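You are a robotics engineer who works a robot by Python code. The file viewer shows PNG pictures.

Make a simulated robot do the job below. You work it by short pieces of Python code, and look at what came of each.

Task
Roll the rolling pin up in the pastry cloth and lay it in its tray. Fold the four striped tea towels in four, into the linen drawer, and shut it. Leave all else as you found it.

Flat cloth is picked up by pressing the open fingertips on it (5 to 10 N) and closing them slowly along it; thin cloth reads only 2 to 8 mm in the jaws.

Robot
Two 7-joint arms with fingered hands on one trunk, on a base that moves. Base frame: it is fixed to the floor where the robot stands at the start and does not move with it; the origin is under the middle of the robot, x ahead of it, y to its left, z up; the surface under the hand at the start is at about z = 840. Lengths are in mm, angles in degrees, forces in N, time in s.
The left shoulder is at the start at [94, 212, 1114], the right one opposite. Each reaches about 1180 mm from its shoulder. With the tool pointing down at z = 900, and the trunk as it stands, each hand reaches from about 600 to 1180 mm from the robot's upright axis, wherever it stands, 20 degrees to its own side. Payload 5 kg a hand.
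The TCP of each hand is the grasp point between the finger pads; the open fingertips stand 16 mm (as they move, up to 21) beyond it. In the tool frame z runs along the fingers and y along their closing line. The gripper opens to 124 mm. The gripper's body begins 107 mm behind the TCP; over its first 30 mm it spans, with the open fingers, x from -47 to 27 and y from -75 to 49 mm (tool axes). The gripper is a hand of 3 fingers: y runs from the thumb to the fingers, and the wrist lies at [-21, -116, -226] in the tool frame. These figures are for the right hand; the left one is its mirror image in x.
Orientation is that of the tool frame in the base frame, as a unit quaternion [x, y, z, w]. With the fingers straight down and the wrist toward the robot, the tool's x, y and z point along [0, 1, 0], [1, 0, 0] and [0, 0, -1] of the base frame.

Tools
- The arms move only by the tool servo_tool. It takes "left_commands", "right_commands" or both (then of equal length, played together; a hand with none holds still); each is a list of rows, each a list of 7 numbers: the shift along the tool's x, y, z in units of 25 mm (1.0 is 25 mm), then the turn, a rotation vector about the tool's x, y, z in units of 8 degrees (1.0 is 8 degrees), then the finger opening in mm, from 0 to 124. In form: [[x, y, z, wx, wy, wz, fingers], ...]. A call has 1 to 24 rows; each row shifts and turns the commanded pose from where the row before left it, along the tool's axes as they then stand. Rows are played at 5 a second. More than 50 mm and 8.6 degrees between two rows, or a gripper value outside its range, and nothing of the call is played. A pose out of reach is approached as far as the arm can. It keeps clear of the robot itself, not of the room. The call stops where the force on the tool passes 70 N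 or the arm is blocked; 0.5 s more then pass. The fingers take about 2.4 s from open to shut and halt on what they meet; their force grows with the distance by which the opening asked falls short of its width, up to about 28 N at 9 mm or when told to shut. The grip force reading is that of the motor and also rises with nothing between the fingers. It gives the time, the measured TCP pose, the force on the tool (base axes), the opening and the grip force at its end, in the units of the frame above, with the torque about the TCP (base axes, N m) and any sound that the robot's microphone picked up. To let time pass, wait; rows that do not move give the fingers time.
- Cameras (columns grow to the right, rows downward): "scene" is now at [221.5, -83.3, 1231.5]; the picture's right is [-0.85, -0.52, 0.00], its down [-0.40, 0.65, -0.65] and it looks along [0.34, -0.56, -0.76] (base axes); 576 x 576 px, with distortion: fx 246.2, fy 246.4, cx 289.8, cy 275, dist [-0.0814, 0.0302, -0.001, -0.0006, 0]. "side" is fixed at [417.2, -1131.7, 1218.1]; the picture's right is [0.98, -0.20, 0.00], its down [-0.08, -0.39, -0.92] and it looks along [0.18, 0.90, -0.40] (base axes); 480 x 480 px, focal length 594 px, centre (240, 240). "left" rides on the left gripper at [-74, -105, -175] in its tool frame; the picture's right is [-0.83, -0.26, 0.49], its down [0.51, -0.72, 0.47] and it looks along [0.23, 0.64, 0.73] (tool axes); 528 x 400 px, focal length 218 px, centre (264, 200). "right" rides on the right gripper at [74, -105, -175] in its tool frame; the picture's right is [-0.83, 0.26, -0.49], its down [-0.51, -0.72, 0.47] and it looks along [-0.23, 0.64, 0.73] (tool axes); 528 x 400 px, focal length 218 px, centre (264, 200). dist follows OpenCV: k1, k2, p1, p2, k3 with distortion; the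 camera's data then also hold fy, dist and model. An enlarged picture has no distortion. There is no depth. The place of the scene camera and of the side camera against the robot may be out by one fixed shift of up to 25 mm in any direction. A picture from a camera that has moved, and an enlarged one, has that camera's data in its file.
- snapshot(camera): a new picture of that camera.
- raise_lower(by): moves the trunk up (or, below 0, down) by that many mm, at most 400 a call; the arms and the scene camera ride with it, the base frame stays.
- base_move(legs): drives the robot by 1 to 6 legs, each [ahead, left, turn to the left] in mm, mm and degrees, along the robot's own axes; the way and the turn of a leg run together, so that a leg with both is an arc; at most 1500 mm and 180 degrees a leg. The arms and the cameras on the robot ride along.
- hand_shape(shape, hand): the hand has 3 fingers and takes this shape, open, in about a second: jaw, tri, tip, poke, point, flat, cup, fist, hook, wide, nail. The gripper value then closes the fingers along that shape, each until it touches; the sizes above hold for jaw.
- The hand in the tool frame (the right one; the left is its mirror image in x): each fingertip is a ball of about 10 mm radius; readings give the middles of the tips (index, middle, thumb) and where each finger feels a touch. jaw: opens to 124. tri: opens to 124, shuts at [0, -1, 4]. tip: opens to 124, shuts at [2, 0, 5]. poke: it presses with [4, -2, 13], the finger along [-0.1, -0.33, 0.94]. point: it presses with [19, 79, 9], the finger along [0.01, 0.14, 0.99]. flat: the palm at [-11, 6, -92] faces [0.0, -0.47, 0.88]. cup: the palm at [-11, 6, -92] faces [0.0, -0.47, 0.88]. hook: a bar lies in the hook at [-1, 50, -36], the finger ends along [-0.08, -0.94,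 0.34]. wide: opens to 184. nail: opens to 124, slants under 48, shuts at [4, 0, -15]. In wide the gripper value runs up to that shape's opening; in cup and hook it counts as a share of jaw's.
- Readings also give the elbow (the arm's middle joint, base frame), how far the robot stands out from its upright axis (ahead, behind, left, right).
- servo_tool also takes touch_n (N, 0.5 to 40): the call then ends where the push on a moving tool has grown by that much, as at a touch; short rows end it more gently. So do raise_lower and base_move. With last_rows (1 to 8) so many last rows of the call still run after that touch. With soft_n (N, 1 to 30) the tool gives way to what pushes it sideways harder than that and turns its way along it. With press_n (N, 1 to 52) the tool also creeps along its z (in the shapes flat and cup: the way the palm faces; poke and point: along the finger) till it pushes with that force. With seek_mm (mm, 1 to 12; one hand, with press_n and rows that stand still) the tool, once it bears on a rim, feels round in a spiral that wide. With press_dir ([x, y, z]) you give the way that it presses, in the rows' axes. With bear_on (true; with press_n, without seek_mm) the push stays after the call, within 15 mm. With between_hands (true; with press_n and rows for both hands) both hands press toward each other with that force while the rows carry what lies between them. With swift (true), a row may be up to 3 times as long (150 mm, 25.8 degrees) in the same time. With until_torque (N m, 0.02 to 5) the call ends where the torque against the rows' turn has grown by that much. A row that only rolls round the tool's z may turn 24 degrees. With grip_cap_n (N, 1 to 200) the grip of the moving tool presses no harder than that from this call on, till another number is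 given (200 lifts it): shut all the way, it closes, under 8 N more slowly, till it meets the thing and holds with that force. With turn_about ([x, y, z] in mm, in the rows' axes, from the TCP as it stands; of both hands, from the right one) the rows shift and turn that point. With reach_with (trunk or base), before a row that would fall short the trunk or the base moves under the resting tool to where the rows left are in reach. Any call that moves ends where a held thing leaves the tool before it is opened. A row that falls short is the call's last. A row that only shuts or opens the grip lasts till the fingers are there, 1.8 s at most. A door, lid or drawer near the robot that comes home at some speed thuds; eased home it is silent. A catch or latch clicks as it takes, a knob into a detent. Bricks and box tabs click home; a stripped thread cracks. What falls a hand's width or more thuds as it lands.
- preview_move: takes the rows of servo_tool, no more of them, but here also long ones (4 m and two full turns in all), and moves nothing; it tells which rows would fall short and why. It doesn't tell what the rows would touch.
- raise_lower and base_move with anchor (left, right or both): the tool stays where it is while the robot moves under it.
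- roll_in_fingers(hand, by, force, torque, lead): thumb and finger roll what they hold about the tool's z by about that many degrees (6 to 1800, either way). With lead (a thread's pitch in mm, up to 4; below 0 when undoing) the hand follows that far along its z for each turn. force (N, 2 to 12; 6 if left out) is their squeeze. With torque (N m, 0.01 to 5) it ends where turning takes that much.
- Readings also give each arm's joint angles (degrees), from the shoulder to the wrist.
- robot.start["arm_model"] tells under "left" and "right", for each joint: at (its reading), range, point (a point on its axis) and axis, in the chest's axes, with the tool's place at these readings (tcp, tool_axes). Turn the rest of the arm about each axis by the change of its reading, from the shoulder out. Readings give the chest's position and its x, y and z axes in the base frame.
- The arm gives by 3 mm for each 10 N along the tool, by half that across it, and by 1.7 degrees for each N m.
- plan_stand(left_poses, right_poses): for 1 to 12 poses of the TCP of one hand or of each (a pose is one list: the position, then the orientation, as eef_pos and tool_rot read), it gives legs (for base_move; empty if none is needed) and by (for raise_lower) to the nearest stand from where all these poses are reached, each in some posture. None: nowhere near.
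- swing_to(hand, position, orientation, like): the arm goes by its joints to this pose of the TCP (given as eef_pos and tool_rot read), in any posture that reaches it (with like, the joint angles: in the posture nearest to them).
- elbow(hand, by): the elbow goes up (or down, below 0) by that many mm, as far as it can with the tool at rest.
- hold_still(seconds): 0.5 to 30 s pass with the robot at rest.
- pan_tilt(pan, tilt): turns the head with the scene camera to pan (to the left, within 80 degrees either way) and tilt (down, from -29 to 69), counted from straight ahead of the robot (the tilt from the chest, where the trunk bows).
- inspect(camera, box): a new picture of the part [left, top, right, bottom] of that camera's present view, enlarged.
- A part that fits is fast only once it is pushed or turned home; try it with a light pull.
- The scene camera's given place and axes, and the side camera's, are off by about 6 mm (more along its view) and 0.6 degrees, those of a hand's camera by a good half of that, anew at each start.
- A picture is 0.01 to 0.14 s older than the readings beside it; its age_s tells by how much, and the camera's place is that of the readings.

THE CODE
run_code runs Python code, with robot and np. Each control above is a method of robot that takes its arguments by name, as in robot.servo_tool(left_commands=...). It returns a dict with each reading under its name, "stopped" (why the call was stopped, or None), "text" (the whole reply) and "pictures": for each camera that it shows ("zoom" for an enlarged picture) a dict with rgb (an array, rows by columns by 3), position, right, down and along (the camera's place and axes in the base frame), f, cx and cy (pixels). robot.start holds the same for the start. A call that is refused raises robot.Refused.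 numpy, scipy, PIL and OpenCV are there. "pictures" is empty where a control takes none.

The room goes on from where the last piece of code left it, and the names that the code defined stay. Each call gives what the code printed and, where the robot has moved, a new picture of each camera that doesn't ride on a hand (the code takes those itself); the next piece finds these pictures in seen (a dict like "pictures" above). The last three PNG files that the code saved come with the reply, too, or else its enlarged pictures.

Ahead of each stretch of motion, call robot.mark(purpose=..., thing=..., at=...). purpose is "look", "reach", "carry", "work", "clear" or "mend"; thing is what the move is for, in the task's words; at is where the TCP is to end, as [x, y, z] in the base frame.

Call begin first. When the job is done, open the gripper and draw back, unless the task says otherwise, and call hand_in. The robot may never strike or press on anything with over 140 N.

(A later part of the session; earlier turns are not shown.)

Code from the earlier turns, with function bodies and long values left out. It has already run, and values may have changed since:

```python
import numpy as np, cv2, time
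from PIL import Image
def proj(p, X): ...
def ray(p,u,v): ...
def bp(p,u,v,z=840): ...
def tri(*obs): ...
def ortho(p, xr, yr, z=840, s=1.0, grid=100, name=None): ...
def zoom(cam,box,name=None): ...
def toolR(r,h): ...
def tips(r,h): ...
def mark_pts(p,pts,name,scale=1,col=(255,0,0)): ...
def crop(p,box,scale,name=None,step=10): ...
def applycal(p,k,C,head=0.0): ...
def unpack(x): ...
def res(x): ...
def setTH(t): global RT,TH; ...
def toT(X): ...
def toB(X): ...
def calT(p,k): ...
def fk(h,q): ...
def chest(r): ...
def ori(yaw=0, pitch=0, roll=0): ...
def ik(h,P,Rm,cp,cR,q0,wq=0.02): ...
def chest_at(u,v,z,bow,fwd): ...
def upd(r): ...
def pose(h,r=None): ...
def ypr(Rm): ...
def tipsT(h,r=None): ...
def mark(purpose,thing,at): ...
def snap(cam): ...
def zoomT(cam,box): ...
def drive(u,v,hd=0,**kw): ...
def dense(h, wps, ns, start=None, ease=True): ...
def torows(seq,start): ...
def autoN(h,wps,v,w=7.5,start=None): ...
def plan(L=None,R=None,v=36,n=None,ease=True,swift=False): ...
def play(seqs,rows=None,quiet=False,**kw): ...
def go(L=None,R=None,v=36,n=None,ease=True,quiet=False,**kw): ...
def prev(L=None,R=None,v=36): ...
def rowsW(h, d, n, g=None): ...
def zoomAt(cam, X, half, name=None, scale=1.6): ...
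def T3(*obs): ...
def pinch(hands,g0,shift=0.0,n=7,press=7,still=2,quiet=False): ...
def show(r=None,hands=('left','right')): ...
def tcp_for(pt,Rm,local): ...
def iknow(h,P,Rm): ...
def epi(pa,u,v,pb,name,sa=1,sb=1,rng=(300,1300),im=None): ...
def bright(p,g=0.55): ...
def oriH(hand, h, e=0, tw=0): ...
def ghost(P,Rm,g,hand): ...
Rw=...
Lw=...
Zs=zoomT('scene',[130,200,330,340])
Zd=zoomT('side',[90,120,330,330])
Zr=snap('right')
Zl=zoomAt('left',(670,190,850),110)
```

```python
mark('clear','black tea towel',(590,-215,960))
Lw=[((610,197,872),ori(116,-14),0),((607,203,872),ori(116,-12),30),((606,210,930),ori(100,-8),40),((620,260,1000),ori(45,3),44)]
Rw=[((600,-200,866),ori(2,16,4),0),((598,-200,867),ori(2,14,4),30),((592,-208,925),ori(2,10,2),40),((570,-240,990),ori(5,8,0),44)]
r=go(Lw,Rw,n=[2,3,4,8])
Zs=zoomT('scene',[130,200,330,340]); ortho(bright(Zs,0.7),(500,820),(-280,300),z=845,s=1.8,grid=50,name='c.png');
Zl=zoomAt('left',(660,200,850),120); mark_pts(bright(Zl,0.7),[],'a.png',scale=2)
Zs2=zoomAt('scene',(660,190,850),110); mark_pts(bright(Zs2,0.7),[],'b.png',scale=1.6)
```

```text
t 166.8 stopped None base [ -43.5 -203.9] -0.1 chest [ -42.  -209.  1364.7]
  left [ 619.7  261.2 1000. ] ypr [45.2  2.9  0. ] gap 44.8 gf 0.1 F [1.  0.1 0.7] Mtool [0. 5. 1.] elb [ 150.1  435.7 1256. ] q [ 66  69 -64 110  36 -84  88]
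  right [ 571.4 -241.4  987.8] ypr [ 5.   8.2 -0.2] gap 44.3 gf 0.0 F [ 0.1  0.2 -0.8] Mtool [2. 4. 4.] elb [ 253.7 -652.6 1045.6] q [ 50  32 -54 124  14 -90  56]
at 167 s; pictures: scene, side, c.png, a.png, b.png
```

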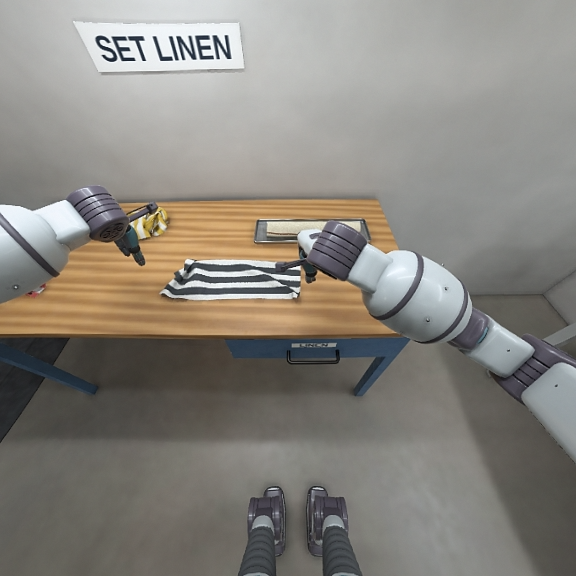

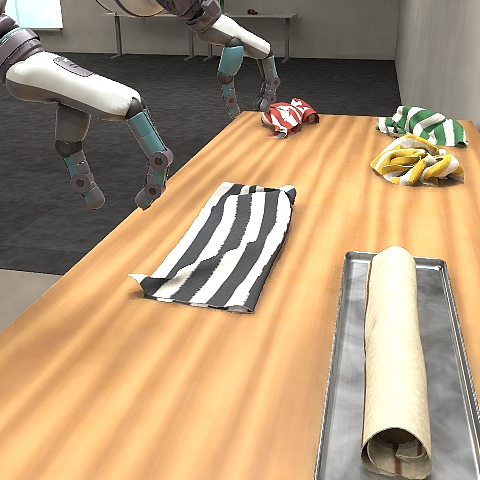

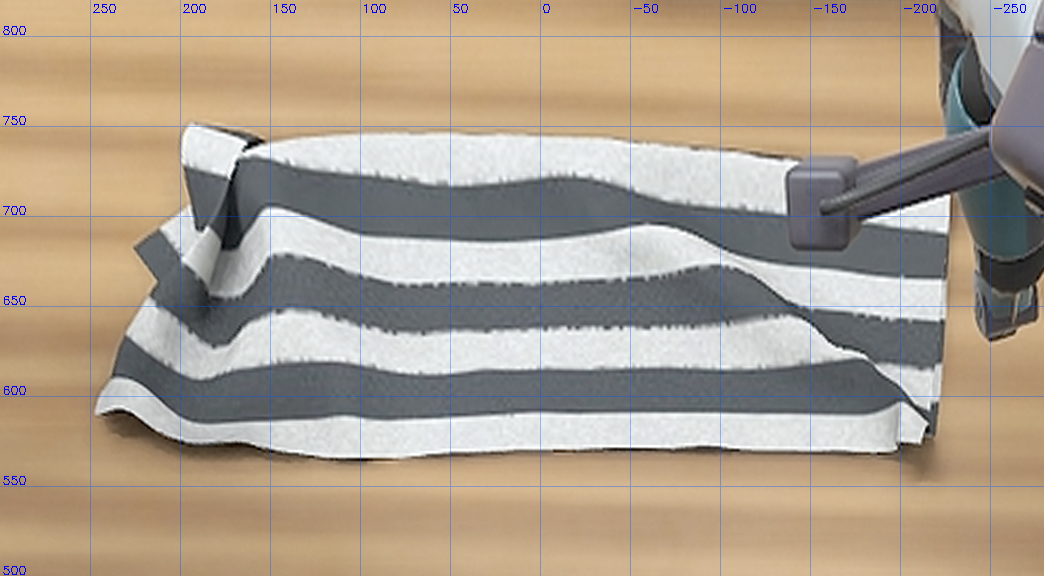

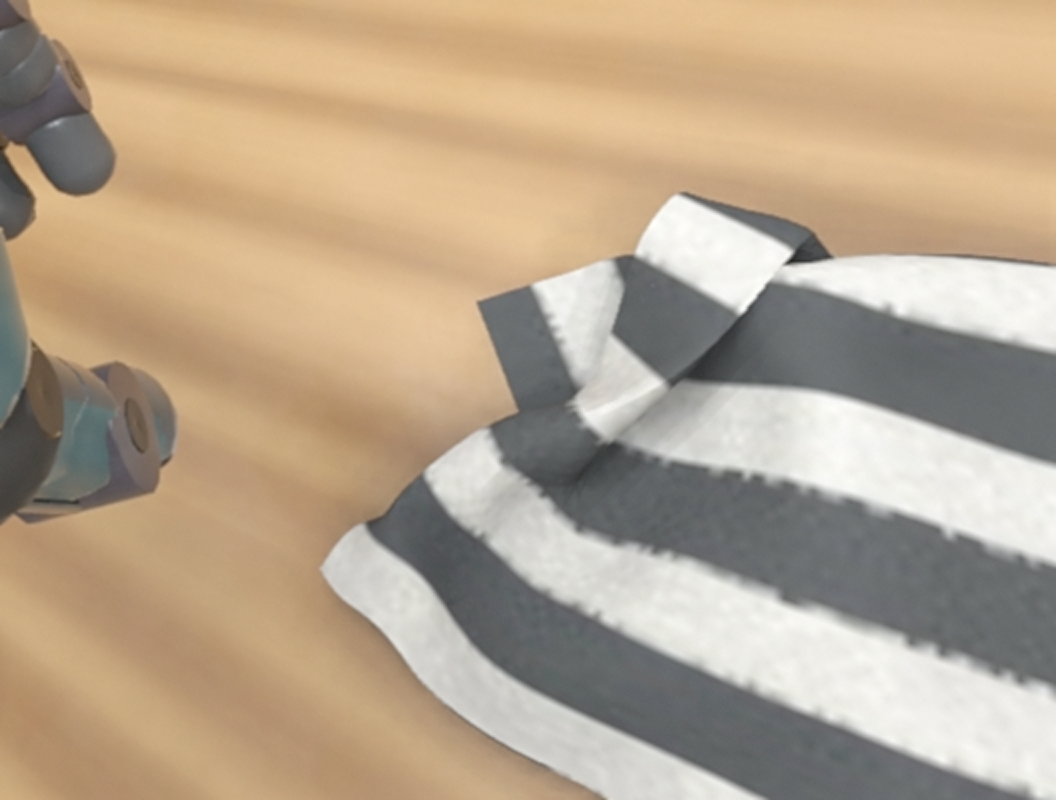

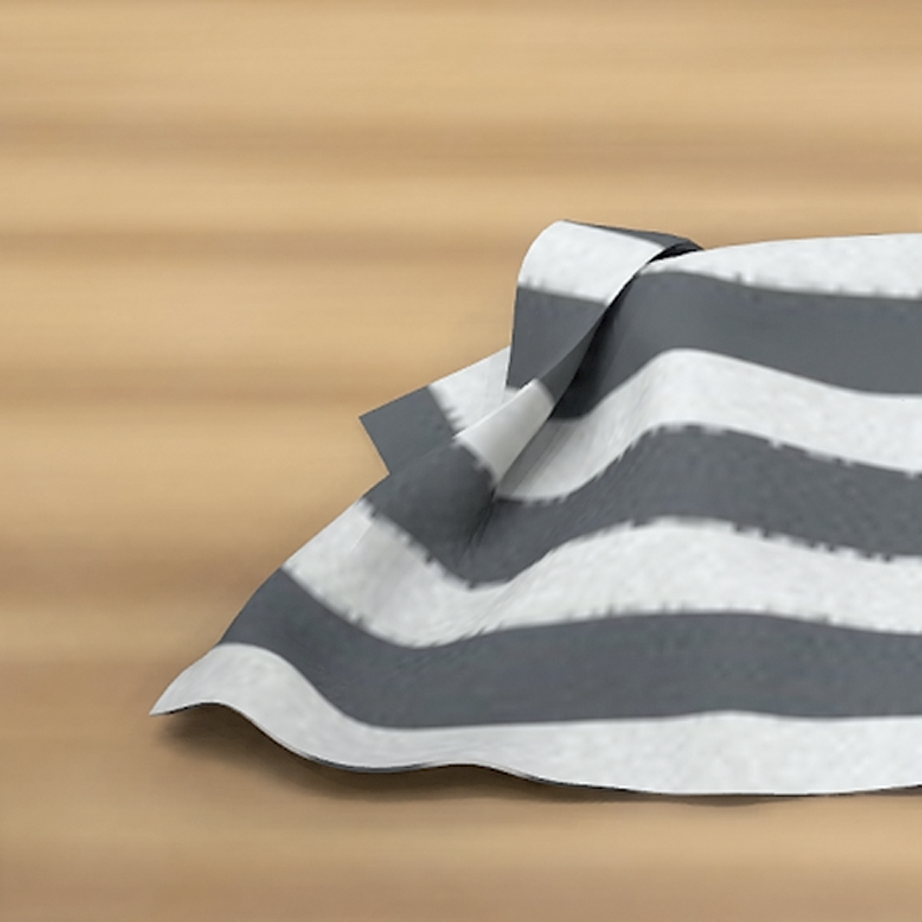

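```python
print('hem edge',T3((Zs2,1.6,517,287),(Zl,2,637,255)),T3((Zs2,1.6,560,221),(Zl,2,682,194)),'B',T3((Zs2,1.6,359,416),(Zl,2,478,302)),'A',T3((Zs2,1.6,150,714),(Zl,2,321,570)))
Rc=ori(90,0.5); Pc=np.array([653,15,860.])
Rt=ori(5,18); nail=(0,-37,15.5); Pt=tcp_for((712,190,846),Rt,nail); print(Pt)
Lw=[(Pt+[-10,10,70],ori(12,14),44),(Pt+[0,0,32],Rt,44)]
Rw=[(Pc+[-10,-40,70],ori(75,2),46),(Pc+[0,0,4],Rc,46)]
prev(Lw,Rw)
mark('mend','black tea towel',Pc)
r=go(Lw,Rw,v=[36,20])
Zl=zoomAt('left',(700,190,850),90); mark_pts(bright(Zl,0.7),[(712,190,860),(712,190,843)],'a.png',scale=2)
Zs2=zoomAt('scene',(680,110,850),190); mark_pts(bright(Zs2,0.7),[(712,190,860),(712,190,843)],'b.png',scale=1.6)
```

```text
hem edge (array([703.6, 180.5, 872.5]), array([2.1, 2.1])) (array([722.1, 172.8, 877.6]), array([2.3, 2.3])) B (array([687.4, 227.2, 841.2]), array([2.2, 2.2])) A (array([590. , 245.8, 845.3]), array([1.5, 1.5]))
[742.3 192.6 872.2]
every row is in reach
t 170.1 stopped None base [ -43.4 -203.9] -0.1 chest [ -40.7 -208.6 1365. ]
  left [744.3 192.3 904.8] ypr [ 4.6 18.1  0. ] gap 44.9 gf 0.1 F [ 0.7 -0.3  0.2] Mtool [ 1. -1.  1.] elb [ 188.2  405.5 1201.2] q [ 62  61 -70  95  18 -40  68]
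  right [652.8  15.3 865.2] ypr [90.   0.7  0. ] gap 46.6 gf 0.1 F [ 0.4 -0.   0.5] Mtool [3. 4. 0.] elb [ 380.8 -436.9 1100.5] q [ 67   6 -67  66  77 -62 -43]
at 170 s; pictures: scene, side, a.png, b.png
```

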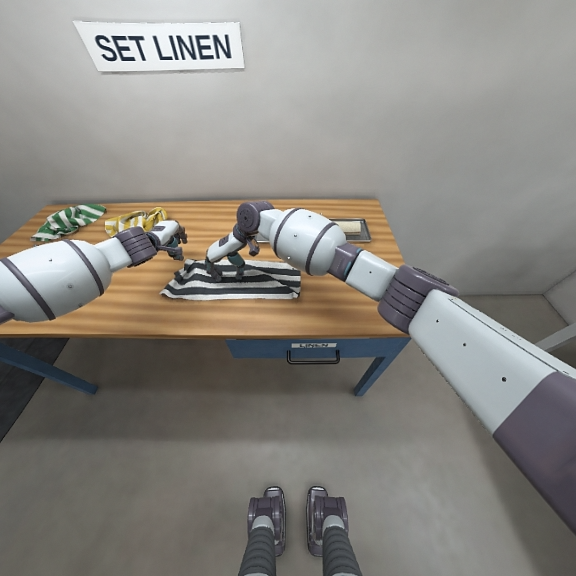

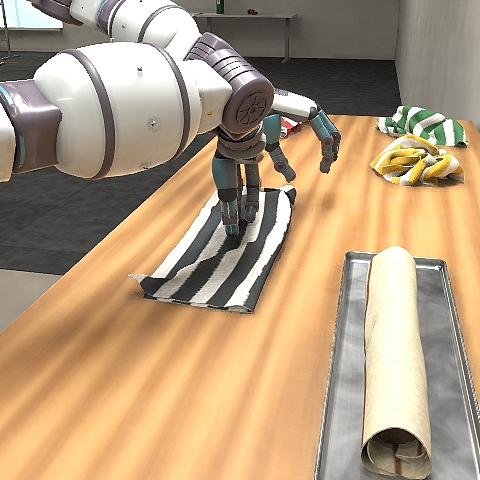

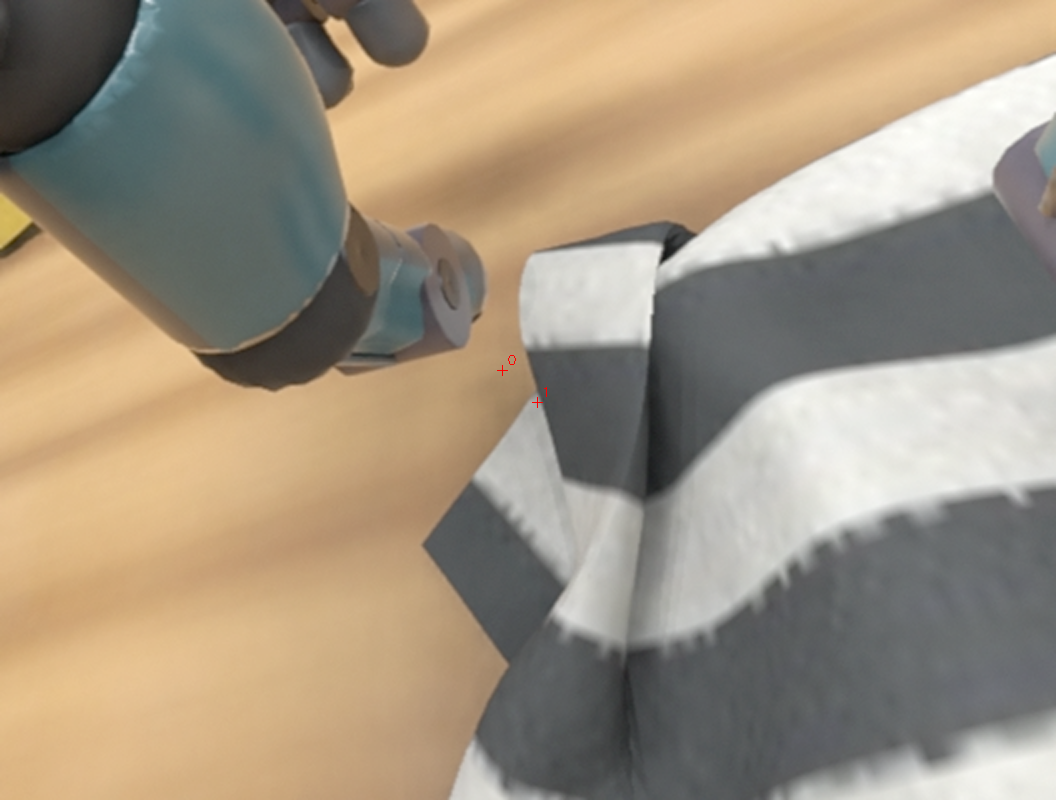

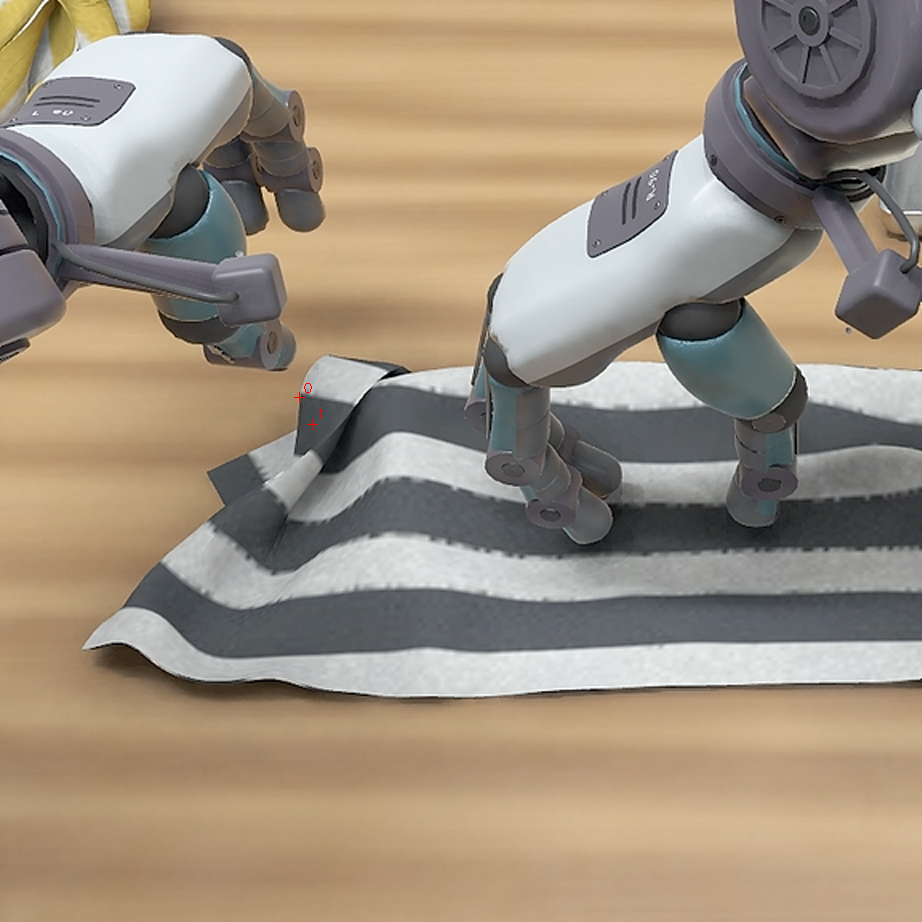

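```python
mark('mend','black tea towel',Pc)
Pa=tcp_for((712,128,890),Rt,nail); Pb=tcp_for((712,128,851),Rt,nail)
r=go([(Pa,Rt,44)],[(Pc+[0,0,-1.5],Rc,46)],n=[3],quiet=True)
r=upd(robot.servo_tool(right_commands=rowsW('right',(0,0,0),2),press_n=5,bear_on=True)); show(hands=['right'])
Pe=tcp_for((722,255,849),Rt,nail); mark('mend','black tea towel',Pe)
r=go([(Pb,Rt,44),(Pe,Rt,44),(Pe+[-5,10,35],Rt,44)],v=[14,12,18])
Zl=zoomAt('left',(680,190,850),110); mark_pts(bright(Zl,0.7),[],'a.png',scale=2)
Zs2=zoomAt('scene',(680,170,850),130); mark_pts(bright(Zs2,0.7),[],'b.png',scale=1.6)
```

```text
t 172.1 stopped None base [ -43.5 -204. ] -0.1 chest [ -42.1 -209.  1365.4]
  right [650.3  16.7 857.8] ypr [90.   0.2 -0.1] gap 46.7 gf 0.0 F [-0.2  0.2  6.4] Mtool [ 9. -1. -0.] elb [ 380.9 -430.1 1101.9] q [ 67   6 -67  65  76 -62 -44]
    left_mean force [0.44, 0.0, 0.17]
    right_mean force [0.51, -0.18, 3.82]
    right_still pressing with 5
t 176.1 stopped None base [ -43.5 -203.9] -0.1 chest [ -41.7 -208.7 1365.3]
  left [746.2 267.6 911.3] ypr [ 4.7 17.9  0.4] gap 44.4 gf 0.1 F [ 0.2 -0.  -0.2] Mtool [-1.  2. -3.] elb [ 171.   421.4 1224. ] q [ 64  65 -72  90  24 -33  63]
    right_still pressing with 5
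at 176 s; pictures: scene, side, a.png, b.png
```

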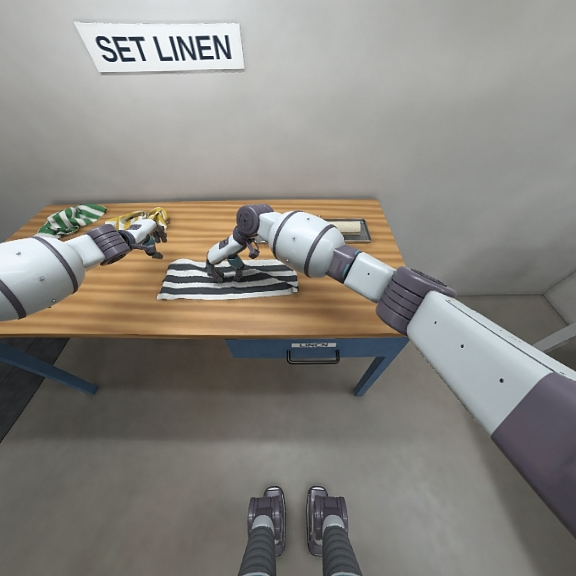

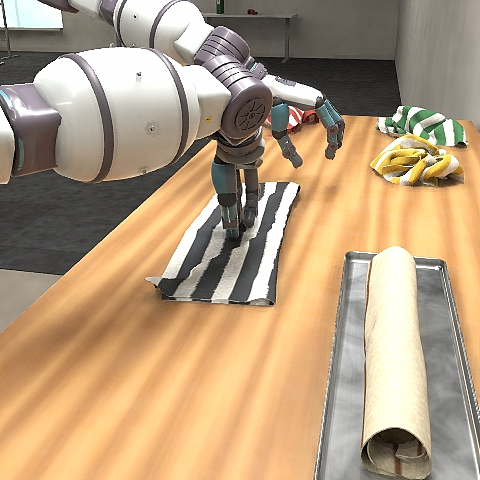

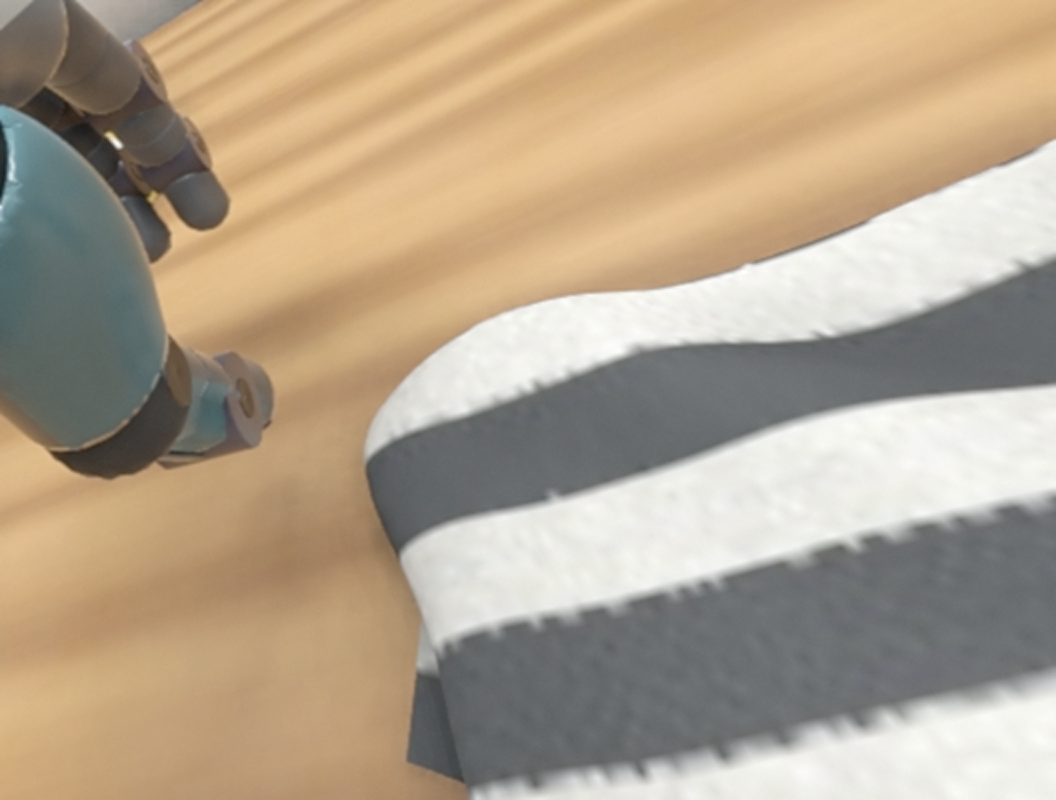

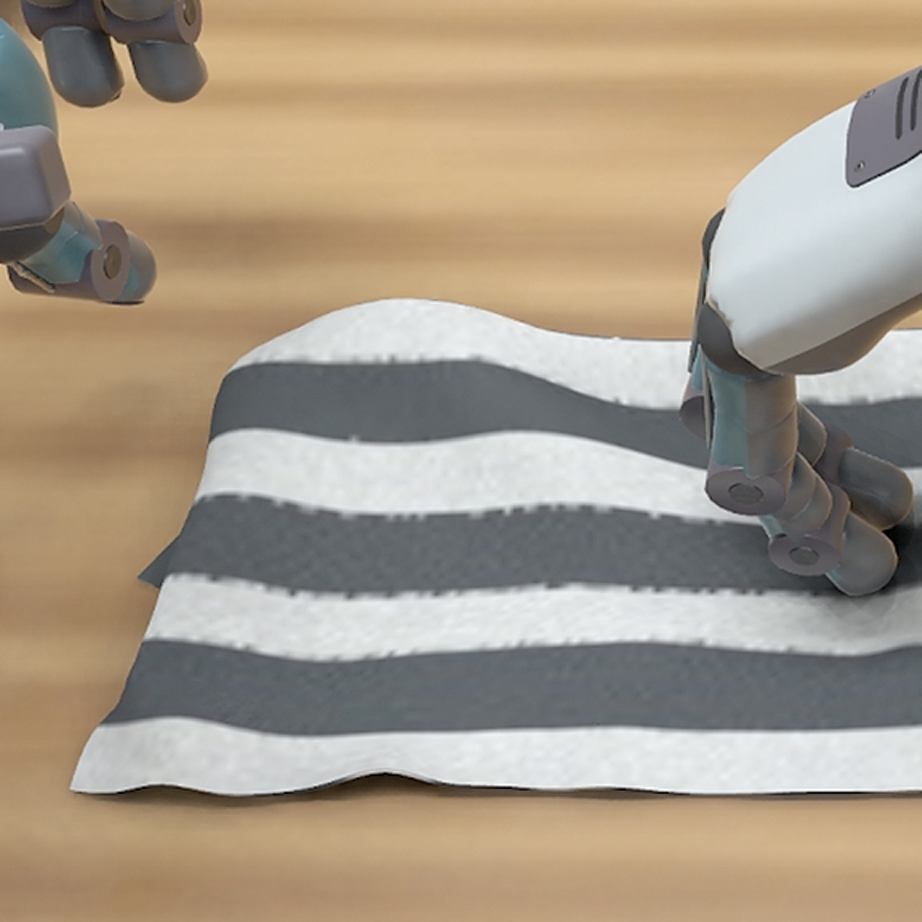

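```python
Zs=zoomT('scene',[130,200,330,340]); ortho(bright(Zs,0.7),(500,820),(-280,320),z=845,s=1.8,grid=50,name='c.png');
Zd=zoomT('side',[130,150,330,330]); mark_pts(bright(Zd,0.7),[],'a.png',scale=2)
print('B',T3((Zs2,1.6,139,577),(Zl,2,407,762)),'A',bp(Zs2,71/1.6,790/1.6,845), 'fold end', T3((Zs2,1.6,228,372),(Zl,2,366,462)))
ortho(bright(snap('left'),0.7),(500,820),(-280,320),z=845,s=1.8,grid=50,name='b.png');
```

```text
B (array([646.7, 258.5, 841.1]), array([1.2, 1.2])) A [569.8 250.2 845. ] fold end (array([704.3, 242.6, 865.4]), array([0.8, 0.8]))
at 176 s; pictures: c.png, a.png, b.png
```

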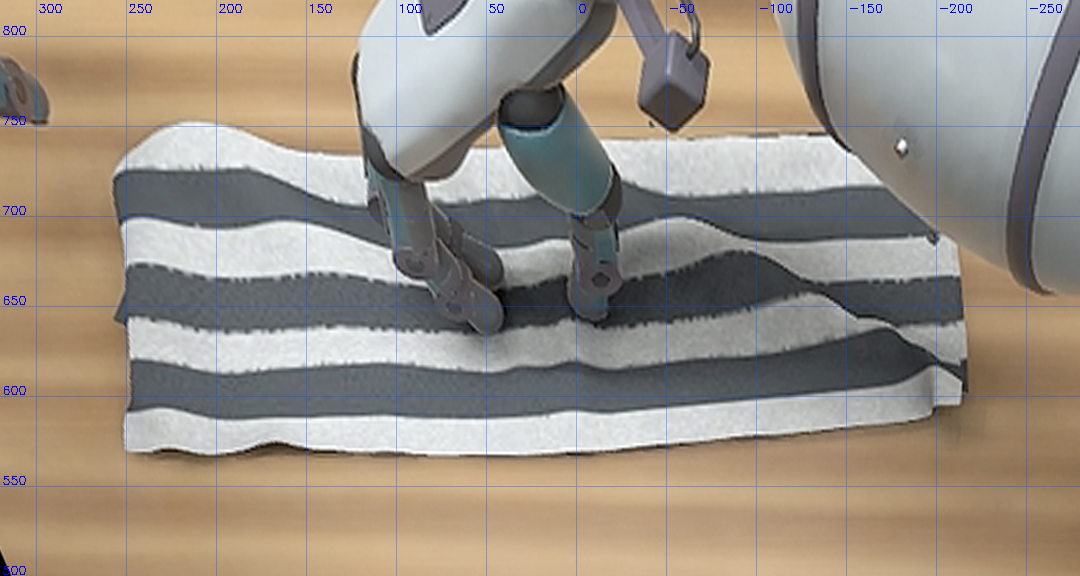

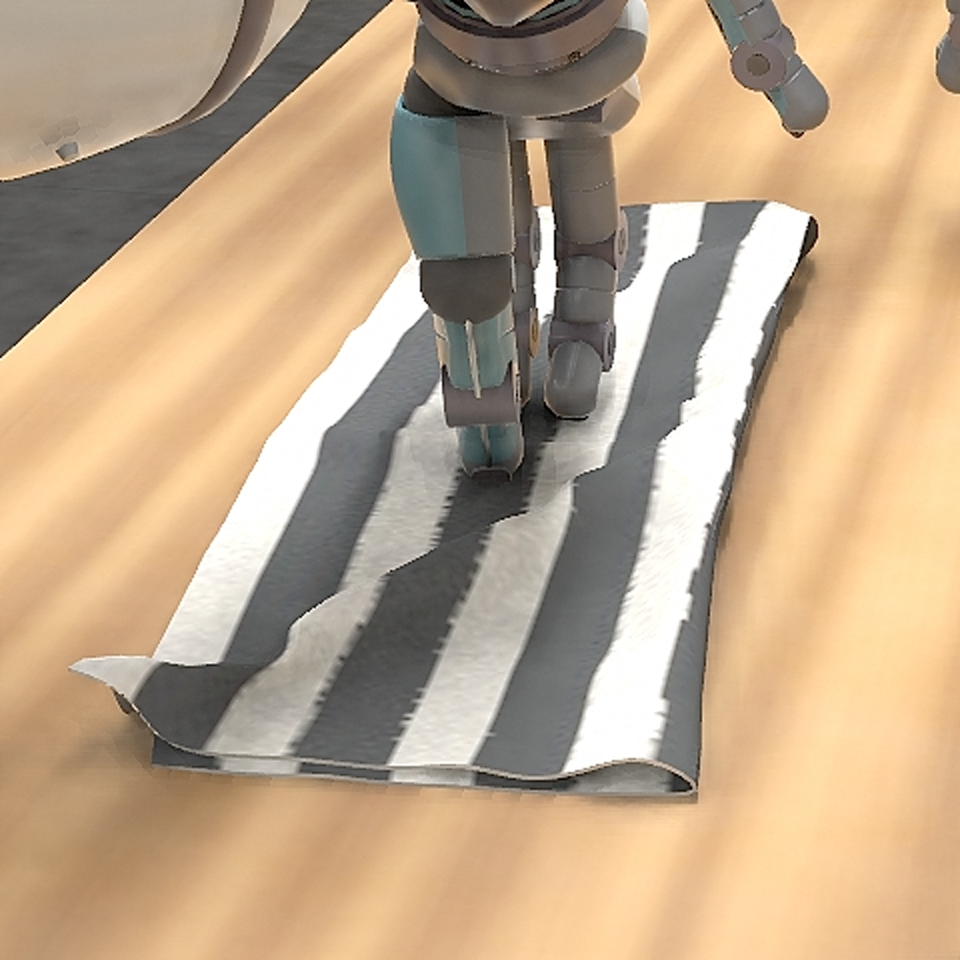

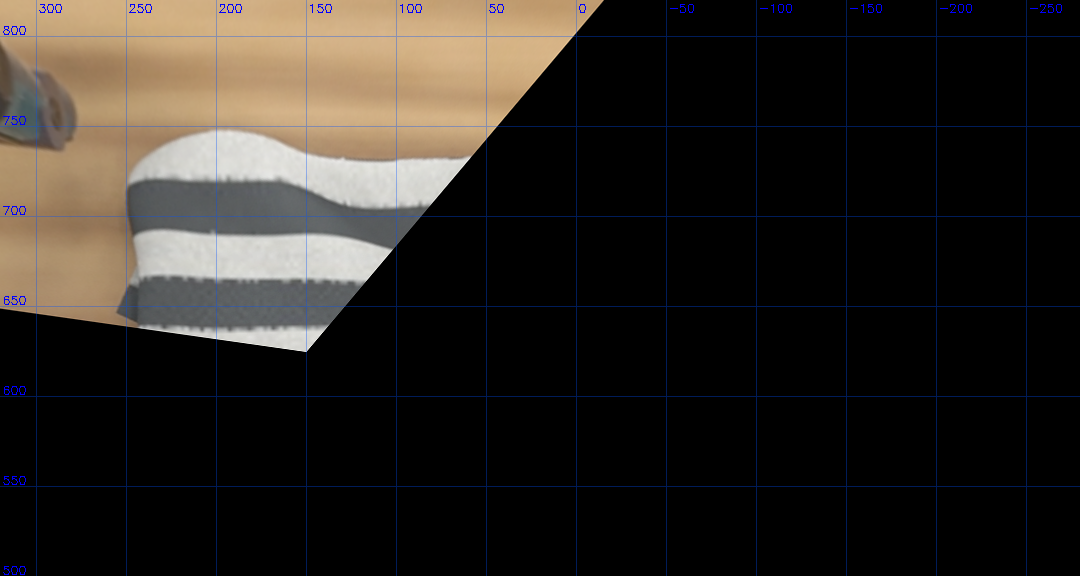

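```python
mark('work','black tea towel',pose('right')[0])
r=pinch(['right'],46,n=9,press=8,still=1); print(r['right_fingertips'])
Zs=zoomT('scene',[130,200,330,340]); ortho(bright(Zs,0.7),(500,820),(-280,320),z=845,s=1.8,grid=50,name='c.png');
Zd=zoomT('side',[130,150,330,330]); mark_pts(bright(Zd,0.7),[],'a.png',scale=2)
Zr=zoomAt('right',(620,15,850),90); mark_pts(bright(Zr,0.7),[],'b.png',scale=2)
```

```text
t 179.4 stopped None base [ -43.5 -203.9] -0.1 chest [ -42.1 -208.9 1365.2]
  right [651.3  17.5 855.6] ypr [90.   0.2 -0.1] gap 13.8 gf 14.6 F [0.8 0.8 8.2] Mtool [-6. -7. -1.] elb [ 379.7 -431.  1099.9] q [ 67   6 -67  65  76 -62 -44]
    left_mean force [0.06, -0.02, 0.17]
    right_mean force [0.46, 0.57, 7.58]
[[8.0, 12.9, 2.6], [-14.9, 13.7, 4.3], [1.4, -7.9, 0.8]]
at 179 s; pictures: scene, side, c.png, a.png, b.png
```

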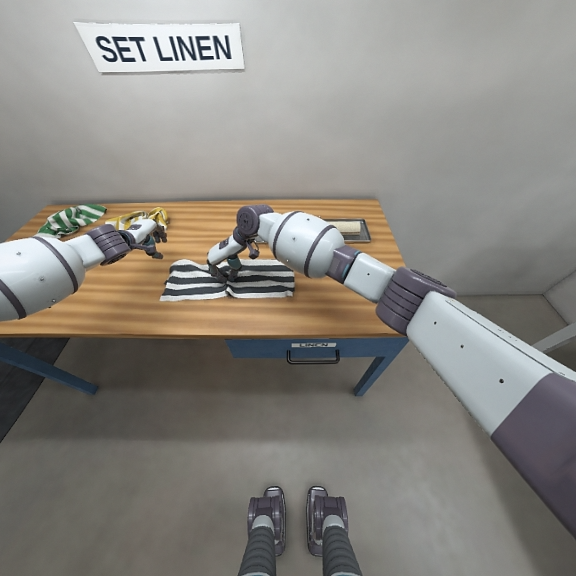

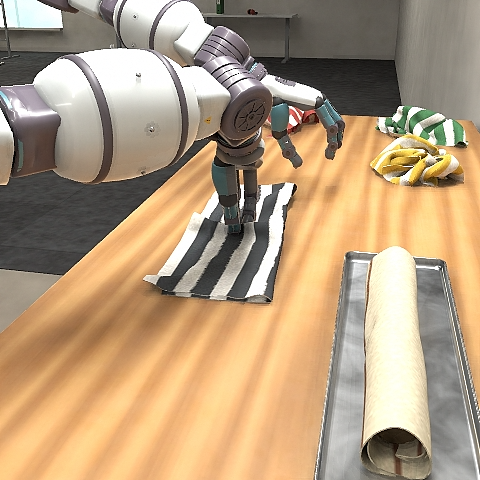

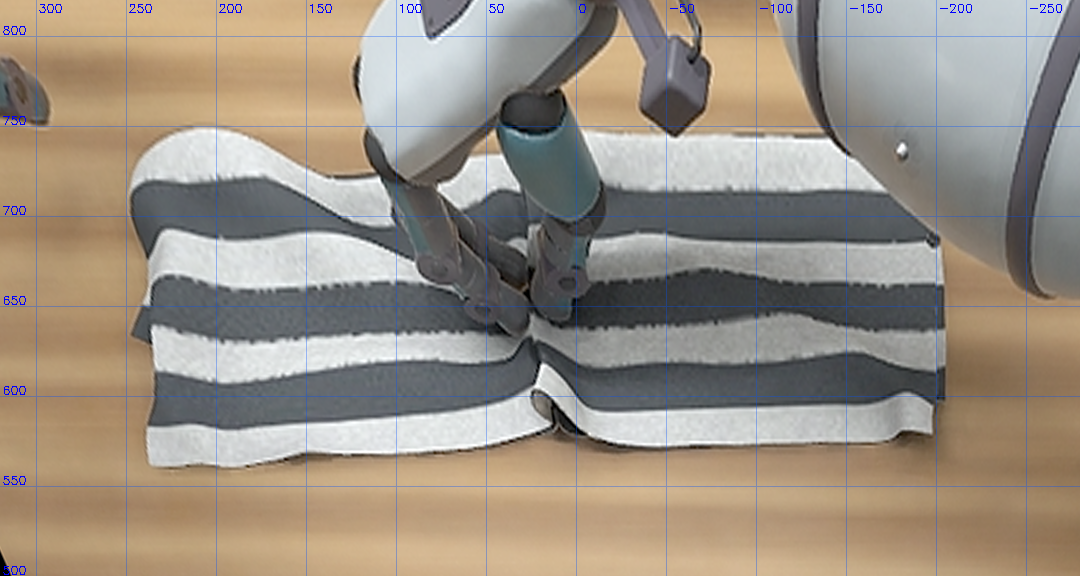

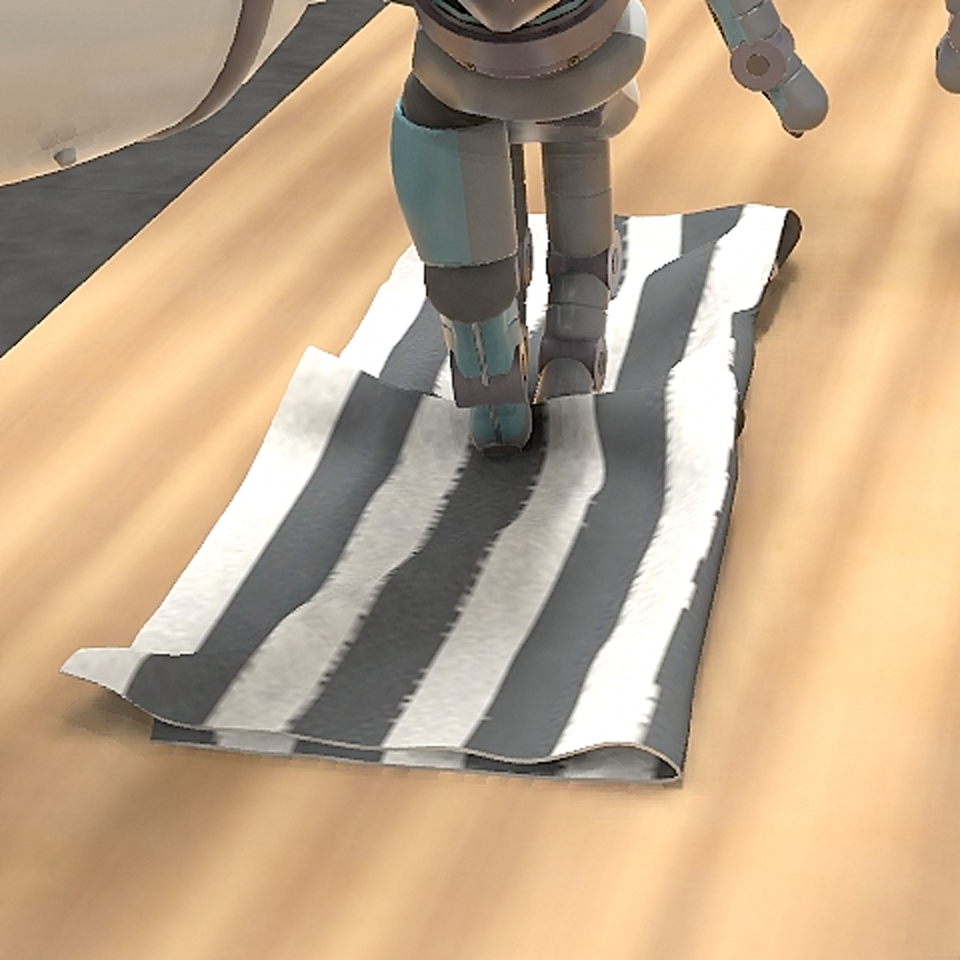

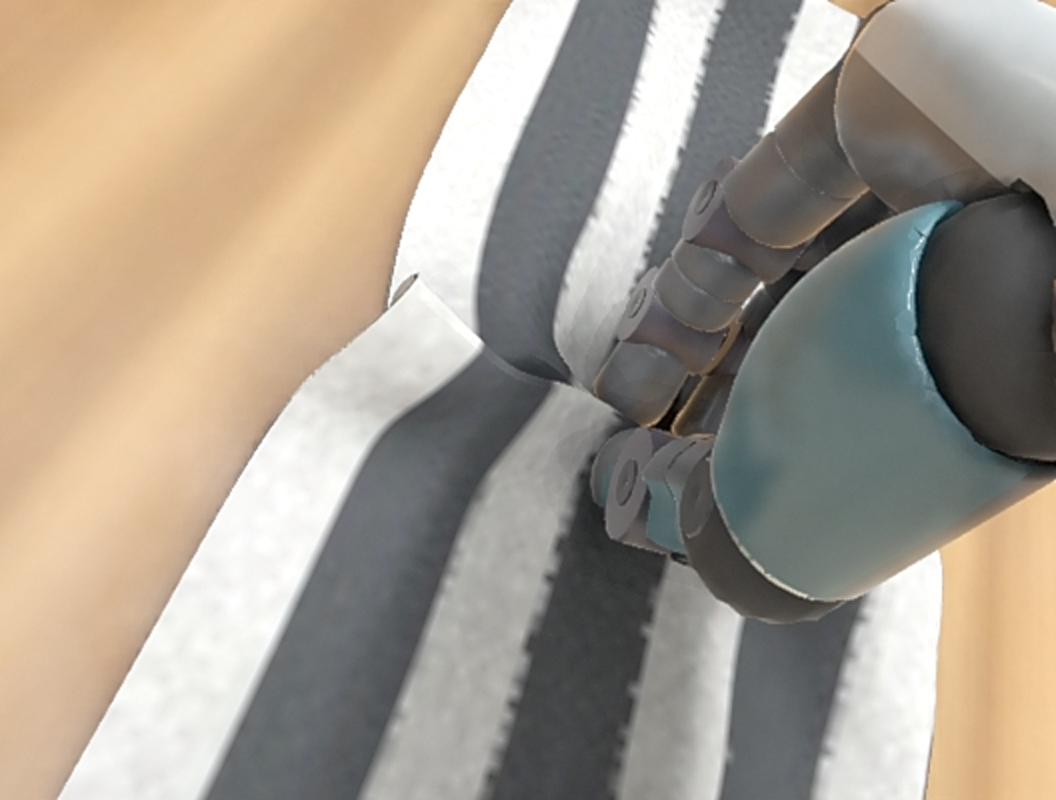

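```python
mark('work','black tea towel',(640,15,1110))
p,_=pose('right')
r=go([((740,290,950),ori(0,15),44),((680,330,1020),ori(-10,10),44)],[(p+[0,0,30],Rc,0),(p+[-3,0,130],ori(90,0),0)],n=[4,6])
Zd=zoomT('side',[130,80,350,300]); mark_pts(bright(Zd,0.7),[],'a.png',scale=2)
Zs2=zoomAt('scene',(650,15,900),190); mark_pts(bright(Zs2,0.7),[],'b.png',scale=1.6)
```

```text
t 182.0 stopped None base [ -43.5 -203.9] -0.1 chest [ -41.2 -209.8 1364.2]
  left [ 681.5  330.3 1018.4] ypr [-9.9 10.3 -0.2] gap 44.4 gf 0.0 F [1.1 0.5 0.3] Mtool [ 4. -0. -1.] elb [ 111.1  460.8 1312.1] q [ 78  77 -80  93  76 -31  11]
  right [647.5  15.7 979.5] ypr [90.1  0.  -0.1] gap 12.7 gf 15.3 F [-0.3 -0.3 -0.3] Mtool [-1.  4.  2.] elb [ 405.9 -452.5 1144.9] q [ 73   8 -65  74  77 -69 -35]
at 183 s; pictures: scene, side, a.png, b.png
```

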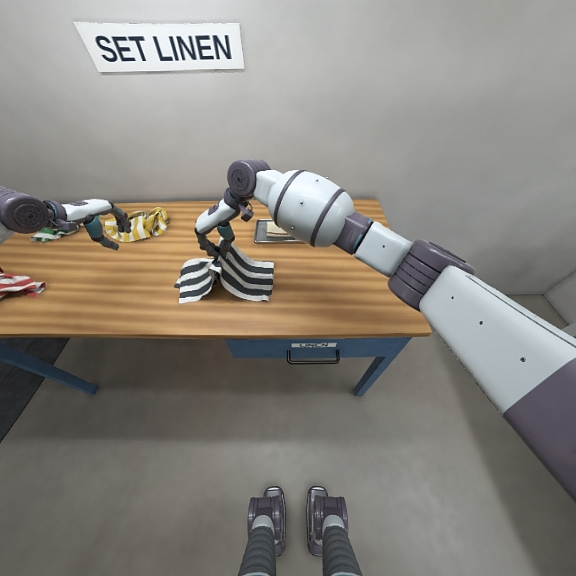

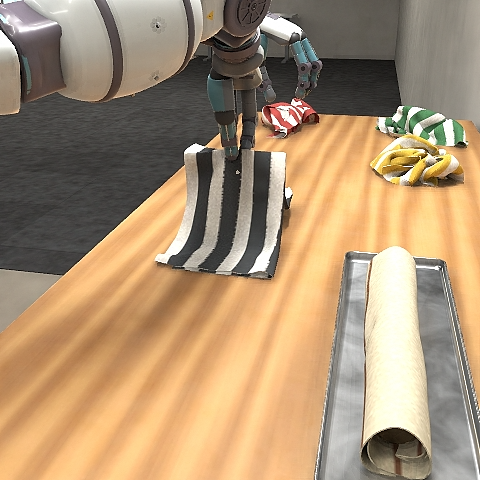

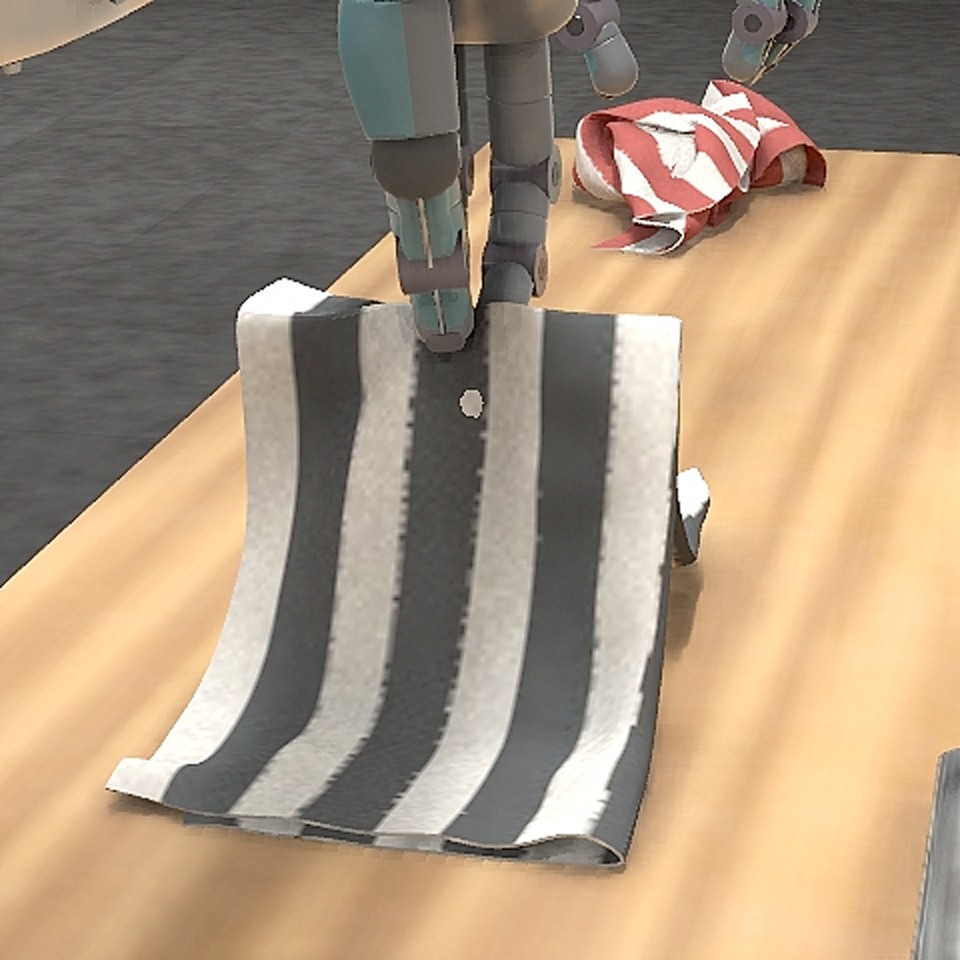

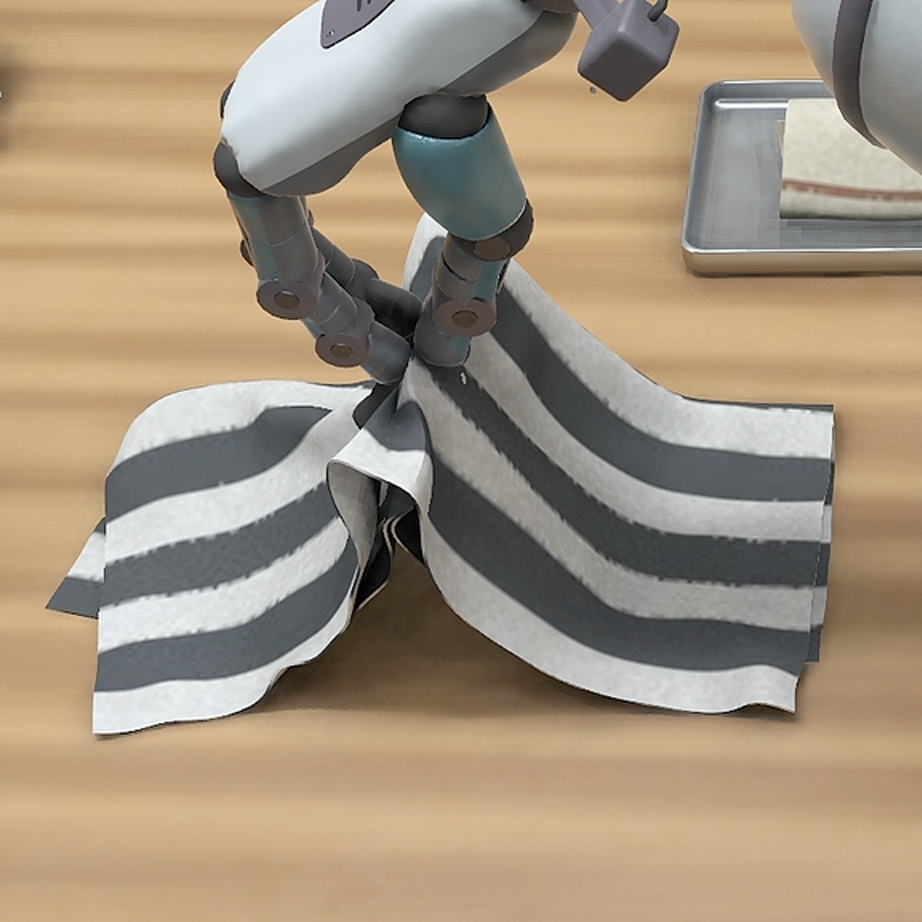

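```python
mark('work','black tea towel',(640,15,1100))
r=go(R=[((642,15,1100),ori(90,0),0)],v=20)
time.sleep(1.5)
Zd=zoomT('side',[130,20,370,260]); mark_pts(bright(Zd,0.7),[],'a.png',scale=2)
Zs2=zoomAt('scene',(650,15,980),170); mark_pts(bright(Zs2,0.7),[],'b.png',scale=1.6)
Zl=snap('left'); mark_pts(bright(Zl,0.7),[],'c.png',scale=2)
```

```text
t 184.8 stopped None base [ -43.5 -203.9] -0.1 chest [ -41.7 -209.6 1365. ]
  right [ 641.    14.9 1103.2] ypr [90.1  0.2  0.3] gap 12.6 gf 15.3 F [ 0.5  0.2 -0.7] Mtool [-4. -4. -0.] elb [ 426.3 -456.2 1200.6] q [ 80   8 -62  78  81 -76 -29]
at 188 s; pictures: scene, side, a.png, b.png, c.png
```

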